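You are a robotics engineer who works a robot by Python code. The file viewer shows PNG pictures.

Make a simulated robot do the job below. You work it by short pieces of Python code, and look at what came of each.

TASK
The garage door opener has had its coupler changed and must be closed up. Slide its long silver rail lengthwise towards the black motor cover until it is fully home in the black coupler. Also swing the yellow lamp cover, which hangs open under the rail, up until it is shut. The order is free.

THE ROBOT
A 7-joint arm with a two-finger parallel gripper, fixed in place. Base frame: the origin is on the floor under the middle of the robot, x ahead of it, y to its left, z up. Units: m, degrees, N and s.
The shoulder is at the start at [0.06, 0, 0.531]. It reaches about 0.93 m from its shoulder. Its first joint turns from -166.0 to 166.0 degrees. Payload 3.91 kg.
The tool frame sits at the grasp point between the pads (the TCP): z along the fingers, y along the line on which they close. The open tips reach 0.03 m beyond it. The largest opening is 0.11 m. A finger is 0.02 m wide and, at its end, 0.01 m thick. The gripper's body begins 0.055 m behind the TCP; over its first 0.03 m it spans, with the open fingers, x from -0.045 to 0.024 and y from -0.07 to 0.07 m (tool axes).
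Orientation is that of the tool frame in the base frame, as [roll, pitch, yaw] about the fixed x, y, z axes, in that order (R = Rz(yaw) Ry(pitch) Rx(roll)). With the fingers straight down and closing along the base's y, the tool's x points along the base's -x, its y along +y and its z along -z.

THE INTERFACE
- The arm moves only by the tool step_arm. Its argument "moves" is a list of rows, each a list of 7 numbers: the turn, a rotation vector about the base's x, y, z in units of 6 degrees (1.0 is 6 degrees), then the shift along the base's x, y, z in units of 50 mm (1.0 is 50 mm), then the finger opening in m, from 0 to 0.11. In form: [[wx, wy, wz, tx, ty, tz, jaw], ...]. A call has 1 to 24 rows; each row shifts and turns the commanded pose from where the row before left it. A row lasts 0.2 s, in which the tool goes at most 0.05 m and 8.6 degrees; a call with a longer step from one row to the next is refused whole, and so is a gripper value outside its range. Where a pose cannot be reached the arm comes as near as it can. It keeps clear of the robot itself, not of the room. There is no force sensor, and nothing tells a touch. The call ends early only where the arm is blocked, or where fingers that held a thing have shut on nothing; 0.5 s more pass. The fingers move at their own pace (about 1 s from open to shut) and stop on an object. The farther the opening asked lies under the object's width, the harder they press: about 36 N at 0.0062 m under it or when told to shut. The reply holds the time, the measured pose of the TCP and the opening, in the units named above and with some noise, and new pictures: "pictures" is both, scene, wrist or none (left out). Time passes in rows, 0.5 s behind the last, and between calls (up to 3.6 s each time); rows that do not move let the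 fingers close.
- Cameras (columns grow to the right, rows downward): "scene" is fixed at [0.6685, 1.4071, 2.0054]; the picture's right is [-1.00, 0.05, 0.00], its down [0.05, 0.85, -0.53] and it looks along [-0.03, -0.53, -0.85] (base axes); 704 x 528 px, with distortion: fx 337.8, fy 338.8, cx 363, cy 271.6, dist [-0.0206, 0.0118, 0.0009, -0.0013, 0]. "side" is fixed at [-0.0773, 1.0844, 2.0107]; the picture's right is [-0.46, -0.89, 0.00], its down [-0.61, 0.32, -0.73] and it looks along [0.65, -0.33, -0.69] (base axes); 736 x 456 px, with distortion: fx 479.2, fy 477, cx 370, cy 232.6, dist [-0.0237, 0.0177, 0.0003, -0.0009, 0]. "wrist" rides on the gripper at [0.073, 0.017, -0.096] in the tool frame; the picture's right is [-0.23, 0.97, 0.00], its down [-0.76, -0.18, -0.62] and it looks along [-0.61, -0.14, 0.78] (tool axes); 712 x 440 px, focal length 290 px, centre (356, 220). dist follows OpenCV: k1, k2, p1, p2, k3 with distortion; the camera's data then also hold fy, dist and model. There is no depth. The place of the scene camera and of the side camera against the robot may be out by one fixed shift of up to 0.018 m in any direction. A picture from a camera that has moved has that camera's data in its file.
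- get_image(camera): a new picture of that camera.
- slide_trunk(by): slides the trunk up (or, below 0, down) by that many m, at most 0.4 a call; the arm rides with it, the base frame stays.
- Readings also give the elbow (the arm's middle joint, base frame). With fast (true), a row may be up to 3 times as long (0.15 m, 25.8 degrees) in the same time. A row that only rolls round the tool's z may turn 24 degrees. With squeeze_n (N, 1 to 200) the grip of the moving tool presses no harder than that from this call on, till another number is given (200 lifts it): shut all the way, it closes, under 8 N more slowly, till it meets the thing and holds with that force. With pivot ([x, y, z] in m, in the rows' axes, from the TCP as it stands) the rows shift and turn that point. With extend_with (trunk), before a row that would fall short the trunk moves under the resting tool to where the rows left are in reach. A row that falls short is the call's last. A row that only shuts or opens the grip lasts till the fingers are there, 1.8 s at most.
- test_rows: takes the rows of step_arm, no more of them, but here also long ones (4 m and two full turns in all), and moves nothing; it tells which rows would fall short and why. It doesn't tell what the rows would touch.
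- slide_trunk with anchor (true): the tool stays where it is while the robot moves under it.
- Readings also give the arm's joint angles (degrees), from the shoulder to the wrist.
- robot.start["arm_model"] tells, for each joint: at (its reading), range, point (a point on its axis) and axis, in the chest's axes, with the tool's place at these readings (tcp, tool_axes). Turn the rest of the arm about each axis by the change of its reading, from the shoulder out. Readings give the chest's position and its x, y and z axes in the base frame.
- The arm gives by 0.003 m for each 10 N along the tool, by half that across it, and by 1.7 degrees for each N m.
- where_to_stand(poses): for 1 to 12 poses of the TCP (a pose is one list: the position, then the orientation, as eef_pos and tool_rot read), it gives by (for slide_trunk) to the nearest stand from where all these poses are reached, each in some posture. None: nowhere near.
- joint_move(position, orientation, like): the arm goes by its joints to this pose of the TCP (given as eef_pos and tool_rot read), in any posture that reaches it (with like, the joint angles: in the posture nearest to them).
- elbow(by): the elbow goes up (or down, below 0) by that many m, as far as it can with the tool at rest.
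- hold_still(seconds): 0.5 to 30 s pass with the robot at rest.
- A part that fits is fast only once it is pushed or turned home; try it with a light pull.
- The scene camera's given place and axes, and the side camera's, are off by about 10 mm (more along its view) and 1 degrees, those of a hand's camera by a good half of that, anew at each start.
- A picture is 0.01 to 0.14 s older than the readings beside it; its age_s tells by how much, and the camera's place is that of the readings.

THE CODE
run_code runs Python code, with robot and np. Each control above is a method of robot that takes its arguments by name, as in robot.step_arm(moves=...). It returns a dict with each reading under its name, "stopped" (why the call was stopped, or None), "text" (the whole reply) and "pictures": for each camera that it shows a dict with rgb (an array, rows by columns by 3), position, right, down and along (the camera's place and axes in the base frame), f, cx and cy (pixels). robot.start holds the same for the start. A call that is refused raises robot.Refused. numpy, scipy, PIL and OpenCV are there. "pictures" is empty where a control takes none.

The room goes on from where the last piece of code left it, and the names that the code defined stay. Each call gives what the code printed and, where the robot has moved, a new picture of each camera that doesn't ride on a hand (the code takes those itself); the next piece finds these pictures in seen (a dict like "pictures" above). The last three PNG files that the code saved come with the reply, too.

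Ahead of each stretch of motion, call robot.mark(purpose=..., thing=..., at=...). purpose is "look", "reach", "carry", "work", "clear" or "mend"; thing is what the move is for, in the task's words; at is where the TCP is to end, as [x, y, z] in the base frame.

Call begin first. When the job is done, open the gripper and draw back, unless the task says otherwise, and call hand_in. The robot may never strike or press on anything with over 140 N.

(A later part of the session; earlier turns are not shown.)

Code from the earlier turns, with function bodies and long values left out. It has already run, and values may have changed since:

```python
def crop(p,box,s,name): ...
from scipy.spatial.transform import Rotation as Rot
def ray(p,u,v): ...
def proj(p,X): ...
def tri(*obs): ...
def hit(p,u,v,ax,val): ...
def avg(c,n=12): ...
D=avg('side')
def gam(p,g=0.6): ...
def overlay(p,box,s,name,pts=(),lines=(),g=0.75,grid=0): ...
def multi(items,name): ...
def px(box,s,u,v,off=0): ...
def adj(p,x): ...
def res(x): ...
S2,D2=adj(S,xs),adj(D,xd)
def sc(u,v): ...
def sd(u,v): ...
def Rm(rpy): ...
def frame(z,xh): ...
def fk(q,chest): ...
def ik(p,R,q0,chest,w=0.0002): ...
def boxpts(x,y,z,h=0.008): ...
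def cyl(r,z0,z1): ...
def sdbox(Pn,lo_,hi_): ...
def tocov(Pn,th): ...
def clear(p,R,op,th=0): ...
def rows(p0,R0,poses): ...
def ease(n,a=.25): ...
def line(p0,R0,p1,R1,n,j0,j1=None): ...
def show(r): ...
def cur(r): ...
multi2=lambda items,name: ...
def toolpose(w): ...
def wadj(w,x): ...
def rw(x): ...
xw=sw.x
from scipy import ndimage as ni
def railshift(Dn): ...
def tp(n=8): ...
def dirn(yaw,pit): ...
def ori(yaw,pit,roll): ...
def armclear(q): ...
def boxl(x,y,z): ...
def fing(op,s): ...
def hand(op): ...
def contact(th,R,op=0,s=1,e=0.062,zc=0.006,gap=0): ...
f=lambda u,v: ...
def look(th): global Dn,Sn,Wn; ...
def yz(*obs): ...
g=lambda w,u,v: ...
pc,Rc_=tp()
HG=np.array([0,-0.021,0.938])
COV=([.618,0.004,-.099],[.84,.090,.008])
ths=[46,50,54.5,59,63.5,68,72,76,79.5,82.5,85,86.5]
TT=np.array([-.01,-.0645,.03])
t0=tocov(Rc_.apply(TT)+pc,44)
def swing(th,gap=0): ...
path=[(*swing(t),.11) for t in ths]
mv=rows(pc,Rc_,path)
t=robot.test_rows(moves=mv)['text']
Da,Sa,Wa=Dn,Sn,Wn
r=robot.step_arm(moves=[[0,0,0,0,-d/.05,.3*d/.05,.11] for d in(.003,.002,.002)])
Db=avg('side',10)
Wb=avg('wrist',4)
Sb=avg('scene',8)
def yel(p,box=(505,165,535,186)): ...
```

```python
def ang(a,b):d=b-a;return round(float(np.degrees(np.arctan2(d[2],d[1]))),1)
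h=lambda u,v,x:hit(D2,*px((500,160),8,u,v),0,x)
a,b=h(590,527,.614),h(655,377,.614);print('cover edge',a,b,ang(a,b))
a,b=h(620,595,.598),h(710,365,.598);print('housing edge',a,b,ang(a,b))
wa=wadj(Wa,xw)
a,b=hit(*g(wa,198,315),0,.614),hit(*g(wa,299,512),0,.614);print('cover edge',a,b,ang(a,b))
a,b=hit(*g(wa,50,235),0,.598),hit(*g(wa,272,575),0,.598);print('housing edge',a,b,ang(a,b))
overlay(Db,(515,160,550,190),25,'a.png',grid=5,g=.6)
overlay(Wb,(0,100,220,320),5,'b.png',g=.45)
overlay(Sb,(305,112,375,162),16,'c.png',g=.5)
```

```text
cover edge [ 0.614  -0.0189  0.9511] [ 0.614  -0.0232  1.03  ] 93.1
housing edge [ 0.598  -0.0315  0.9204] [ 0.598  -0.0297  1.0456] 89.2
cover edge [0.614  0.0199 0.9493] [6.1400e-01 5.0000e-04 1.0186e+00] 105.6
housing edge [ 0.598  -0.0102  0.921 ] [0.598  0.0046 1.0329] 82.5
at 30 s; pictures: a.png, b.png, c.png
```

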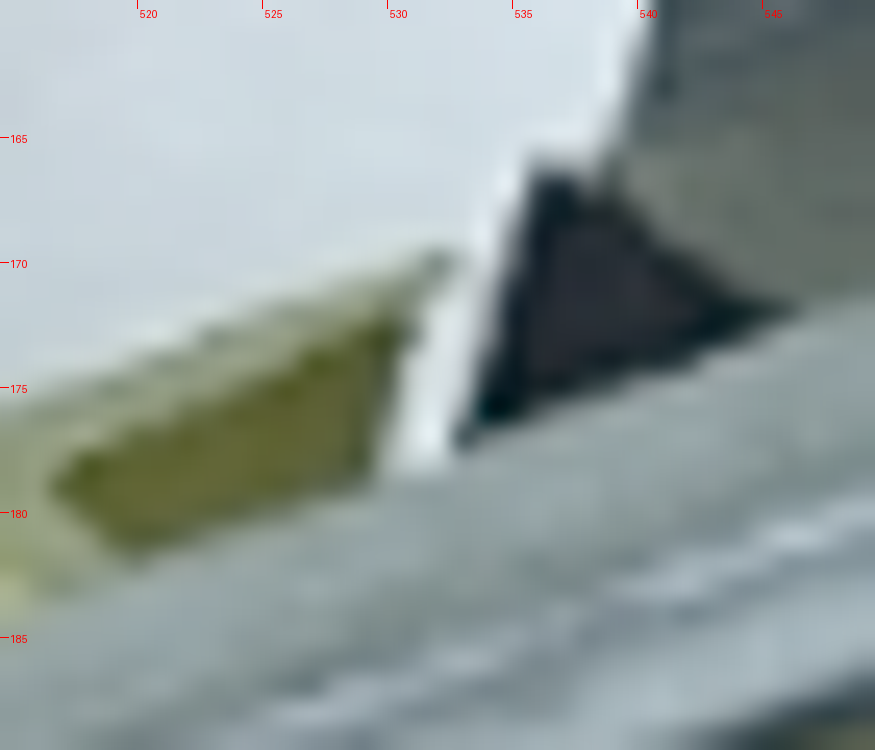

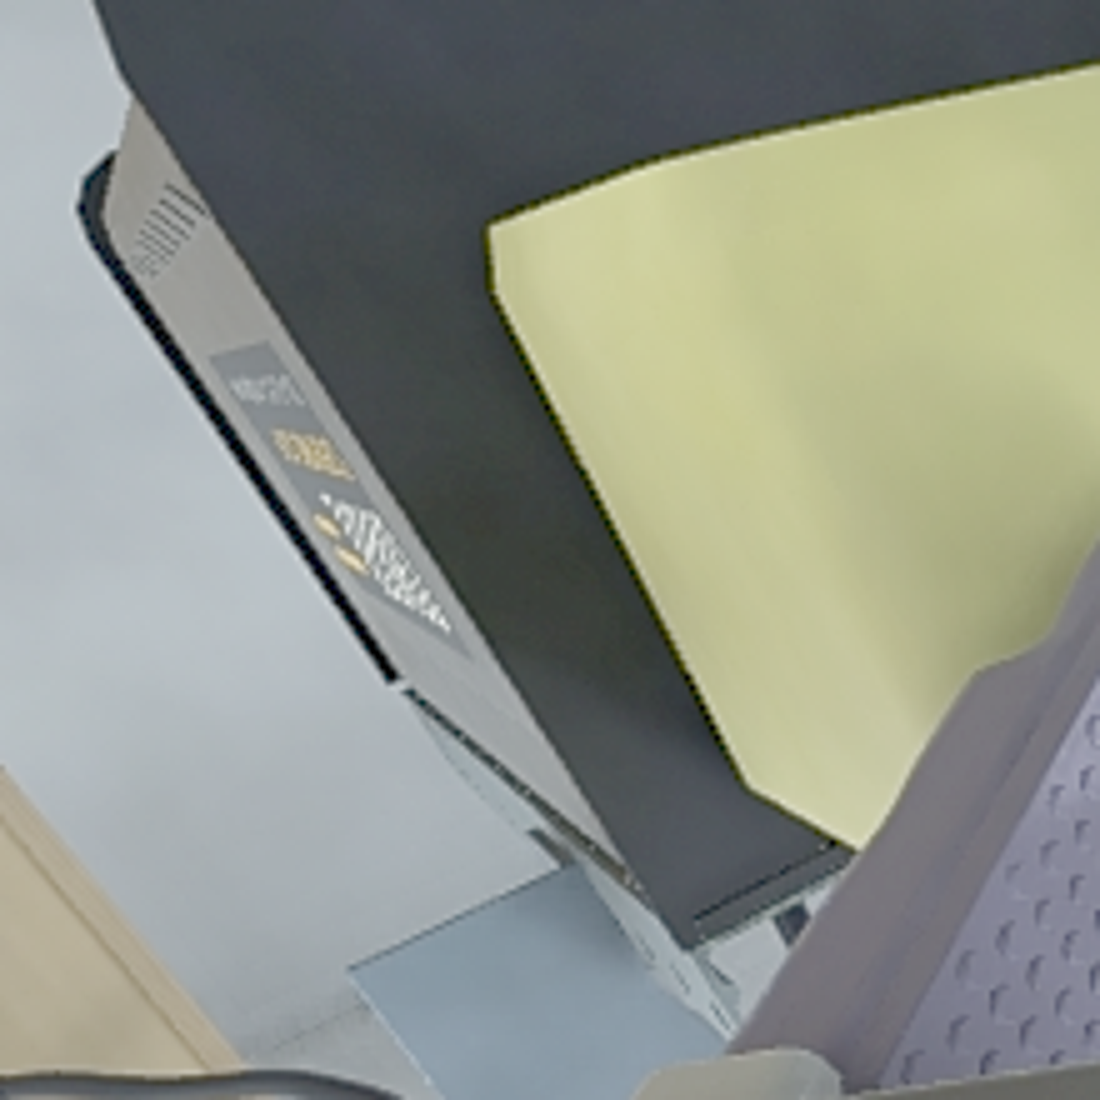

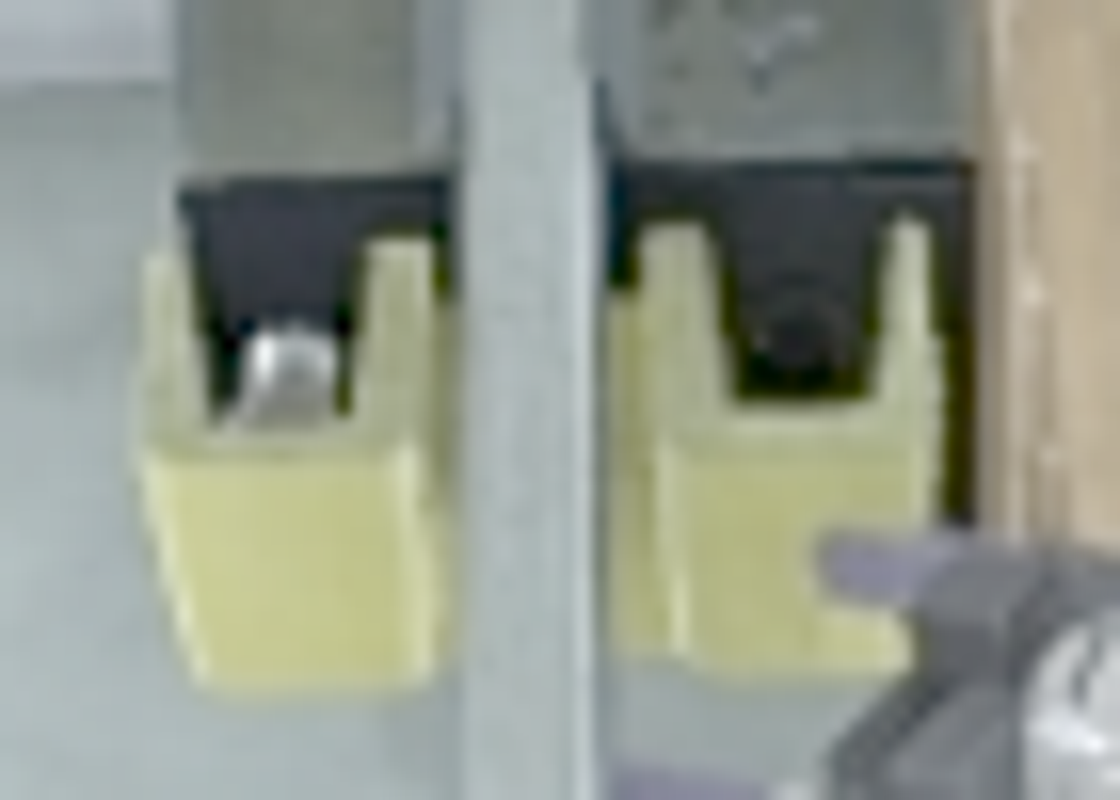

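```python
robot.mark(purpose='clear',thing='yellow lamp cover',at=[0.55,0.215,1.04])
r=robot.step_arm(moves=[[0,0,0,-x/.05,y/.05,0,.11] for x,y in((0,.004),(0,.007),(.002,.008),(.003,.007))]);show(r)
Dc=avg('side',10);Wc=avg('wrist',4)
print(yel(Db),yel(Dc),railshift(Dc))
multi([(Db,(500,160,595,240),8),(Dc,(500,160,595,240),8)],'a.png')
overlay(Wc,(0,0,712,440),1.6,'b.png')
```

```text
{'stopped': None, 't': 31.4, 'eef_pos': [0.6556, 0.1713, 1.0036], 'tool_rot': [-178.2, 75.9, 146.0], 'opening': 0.1098, 'joint angles': [-25.2, 24.0, 14.1, 56.4, -78.4, 76.2, 75.2], 'elbow': [0.2254, 0.0877, 0.9585], 'chest position': [0.0005, 0.0017, 0.6304]}
(array([13.81, 13.7 ]), np.float64(121.4)) (array([13.79, 13.71]), np.float64(120.8)) [-0.001  -0.0267  0.    ]
at 31 s; pictures: scene, side, a.png, b.png
```

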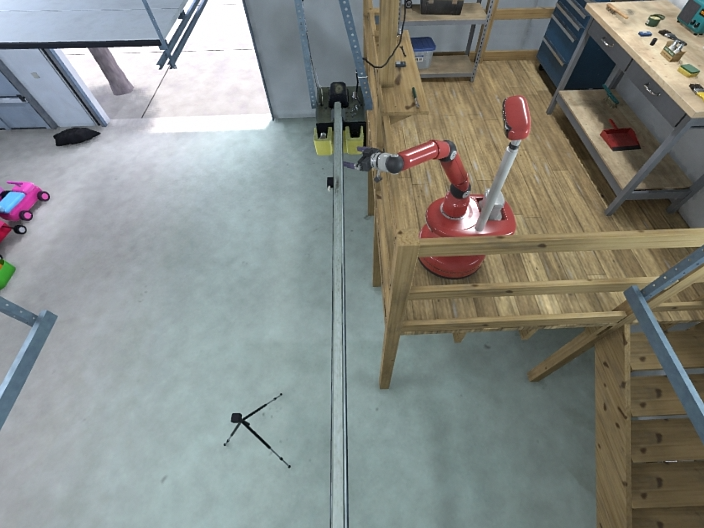

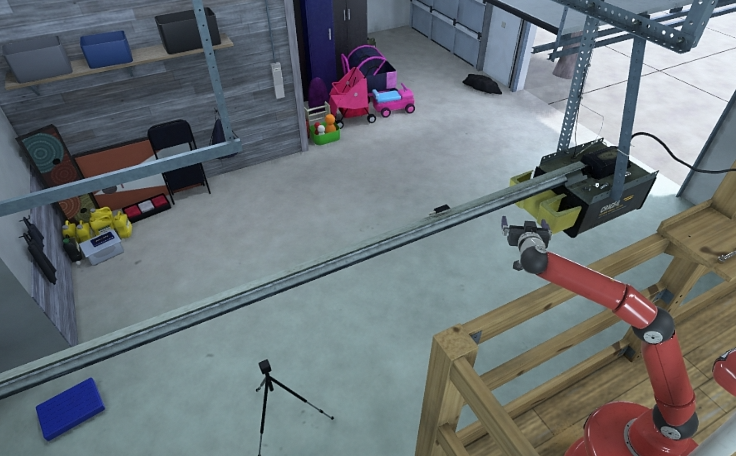

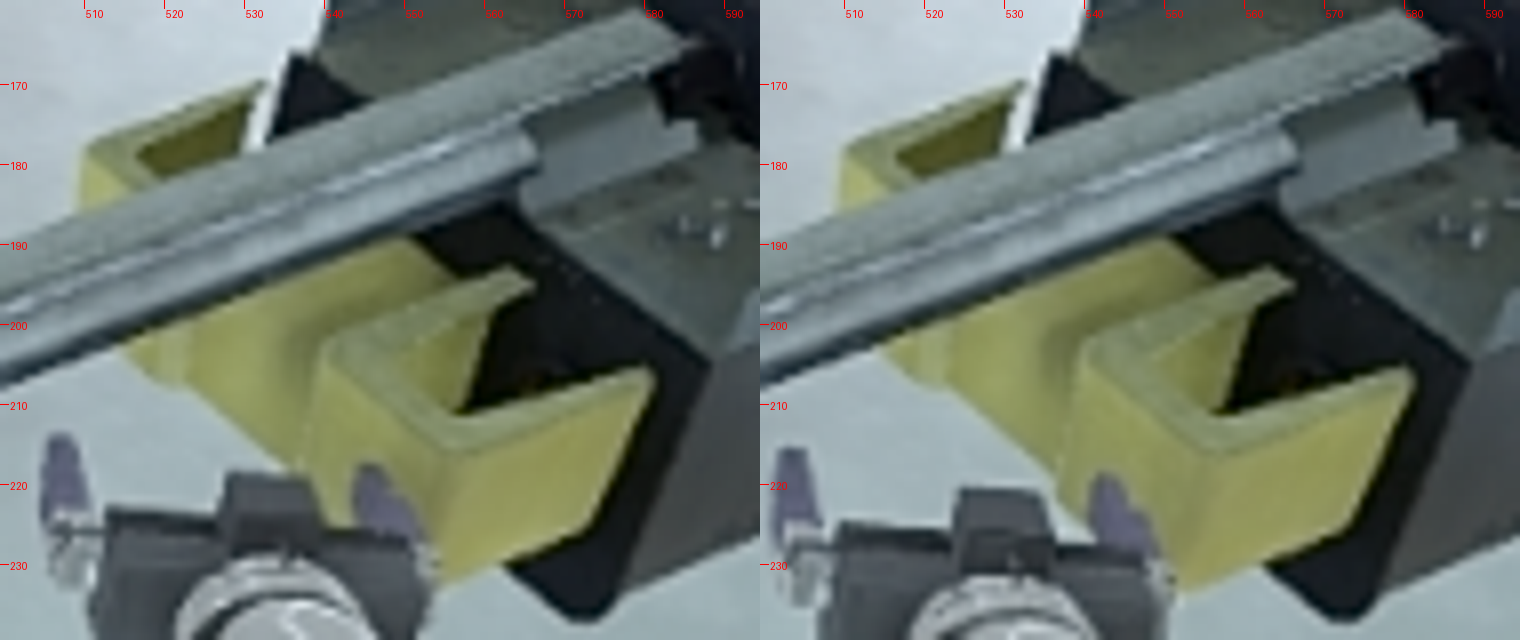

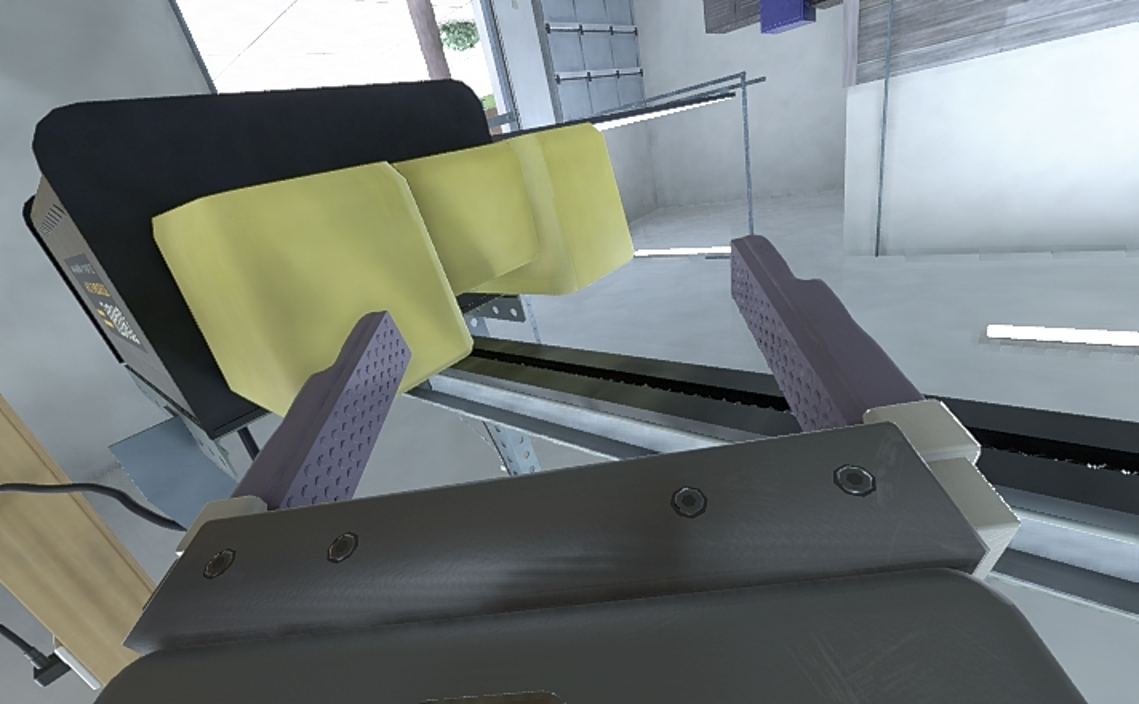

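```python
pc,Rc_=tp();pe=np.array([0.53,0.215,1.06])
path=line(pc,Rc_,pe,Rc_,7,.11)
cl=np.min([list(clear(*a,90).values()) for a in path],0);print(cl)
mv=rows(pc,Rc_,path);t=robot.test_rows(moves=mv)['text'];print(t)
if 'every row' in t and cl.min()>.012:
    robot.mark(purpose='clear',thing='yellow lamp cover',at=[float(v) for v in pe])
    r=robot.step_arm(moves=mv);show(r)
De=avg('side',10);We=avg('wrist',6)
print(yel(De),railshift(De))
multi([(D,(490,135,640,265),5),(De,(490,135,640,265),5)],'a.png')
overlay(We,(0,0,712,440),2,'b.png',g=.6)
```

```text
[0.052 0.117 0.044 0.086 0.024]
every row is in reach
{'stopped': None, 't': 33.3, 'eef_pos': [0.5268, 0.2164, 1.0623], 'tool_rot': [-178.1, 75.9, 146.2], 'opening': 0.1098, 'joint angles': [-35.7, 14.1, 16.3, 61.1, -79.5, 90.2, 73.9], 'elbow': [0.1544, 0.08, 0.9837], 'chest position': [0.0, 0.0019, 0.6304]}
(array([13.84, 13.67]), np.float64(124.0)) [-0.001  -0.0267  0.    ]
at 33 s; pictures: scene, side, a.png, b.png
```

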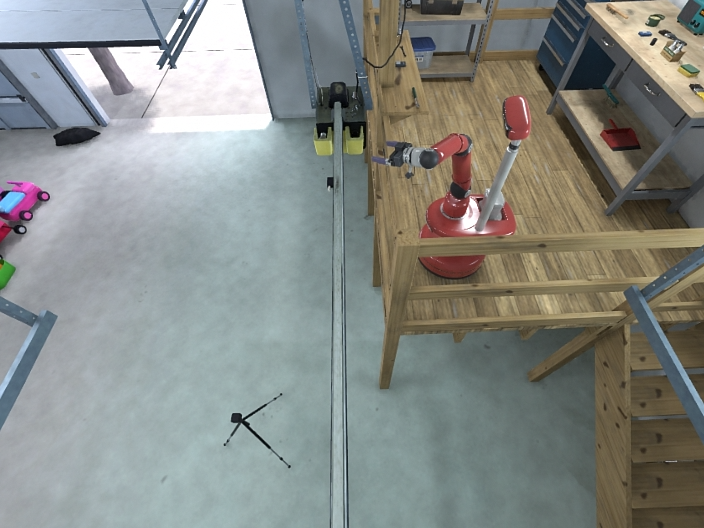

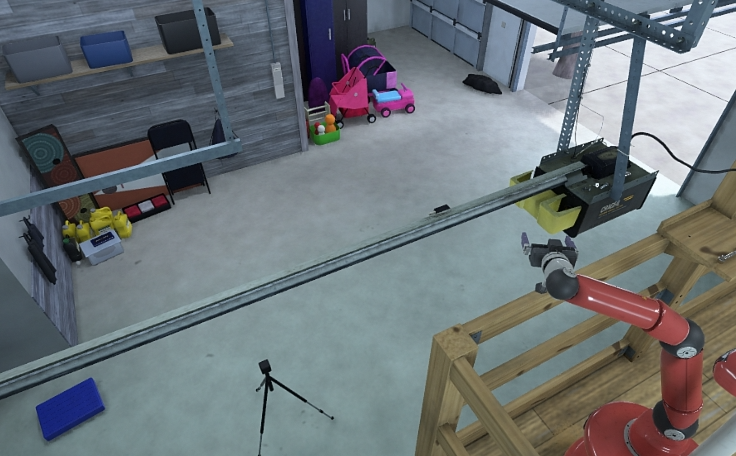

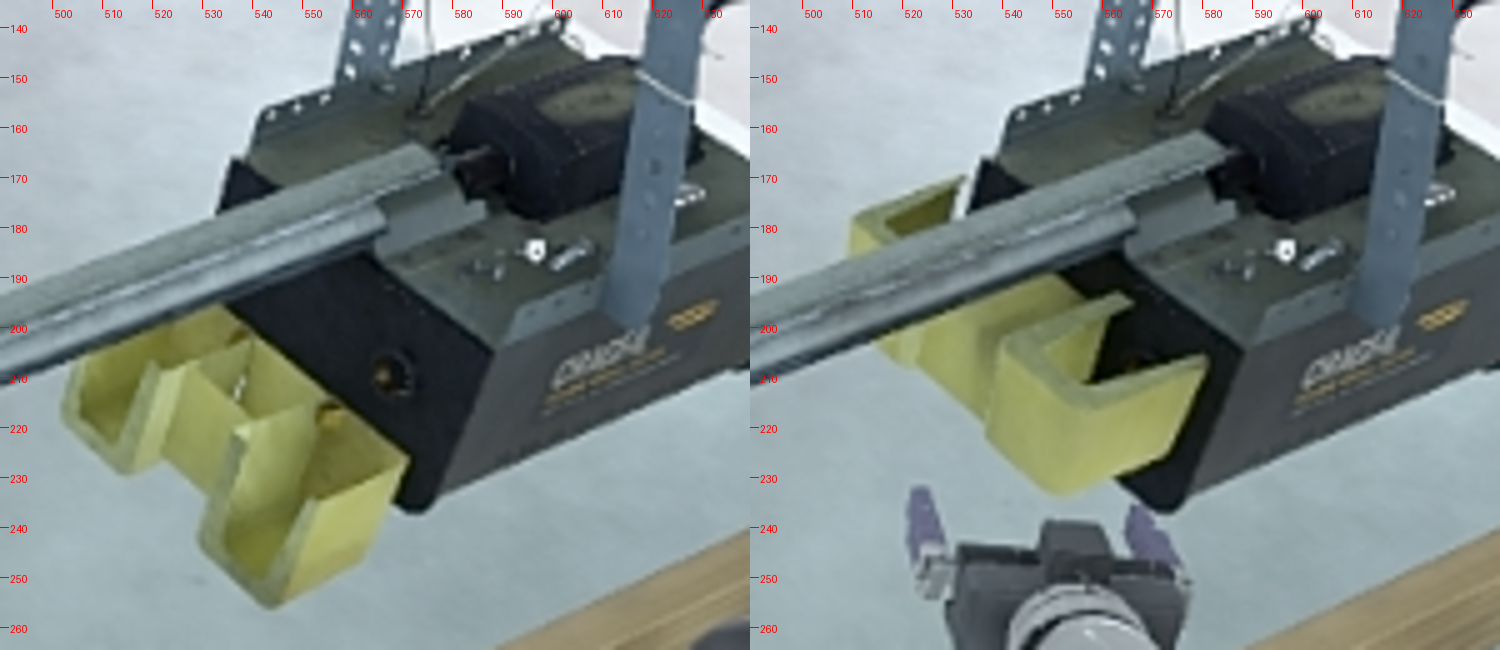

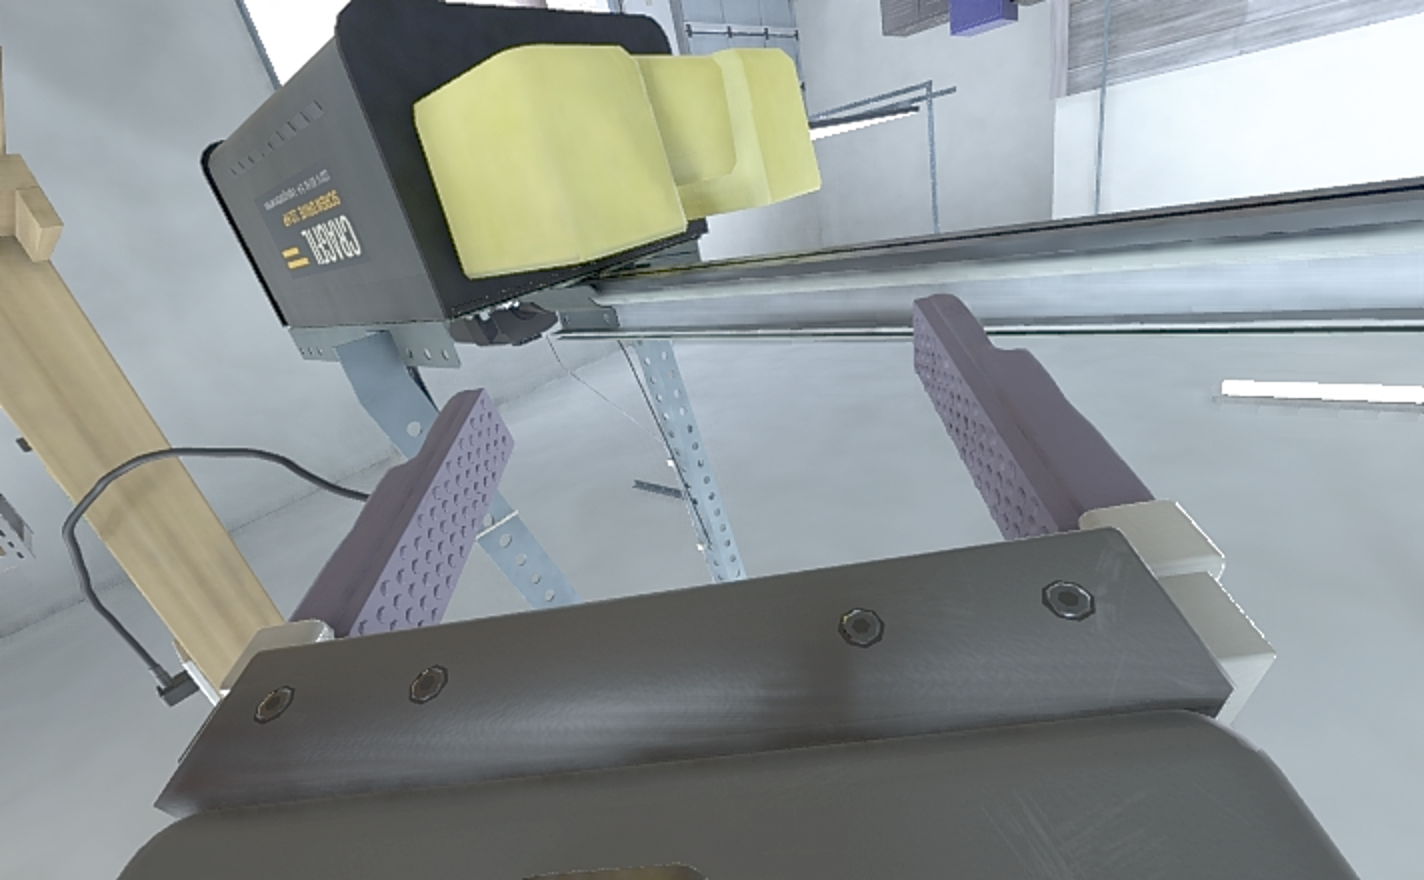

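Request:
hand_in()

```text
Handed in.
```

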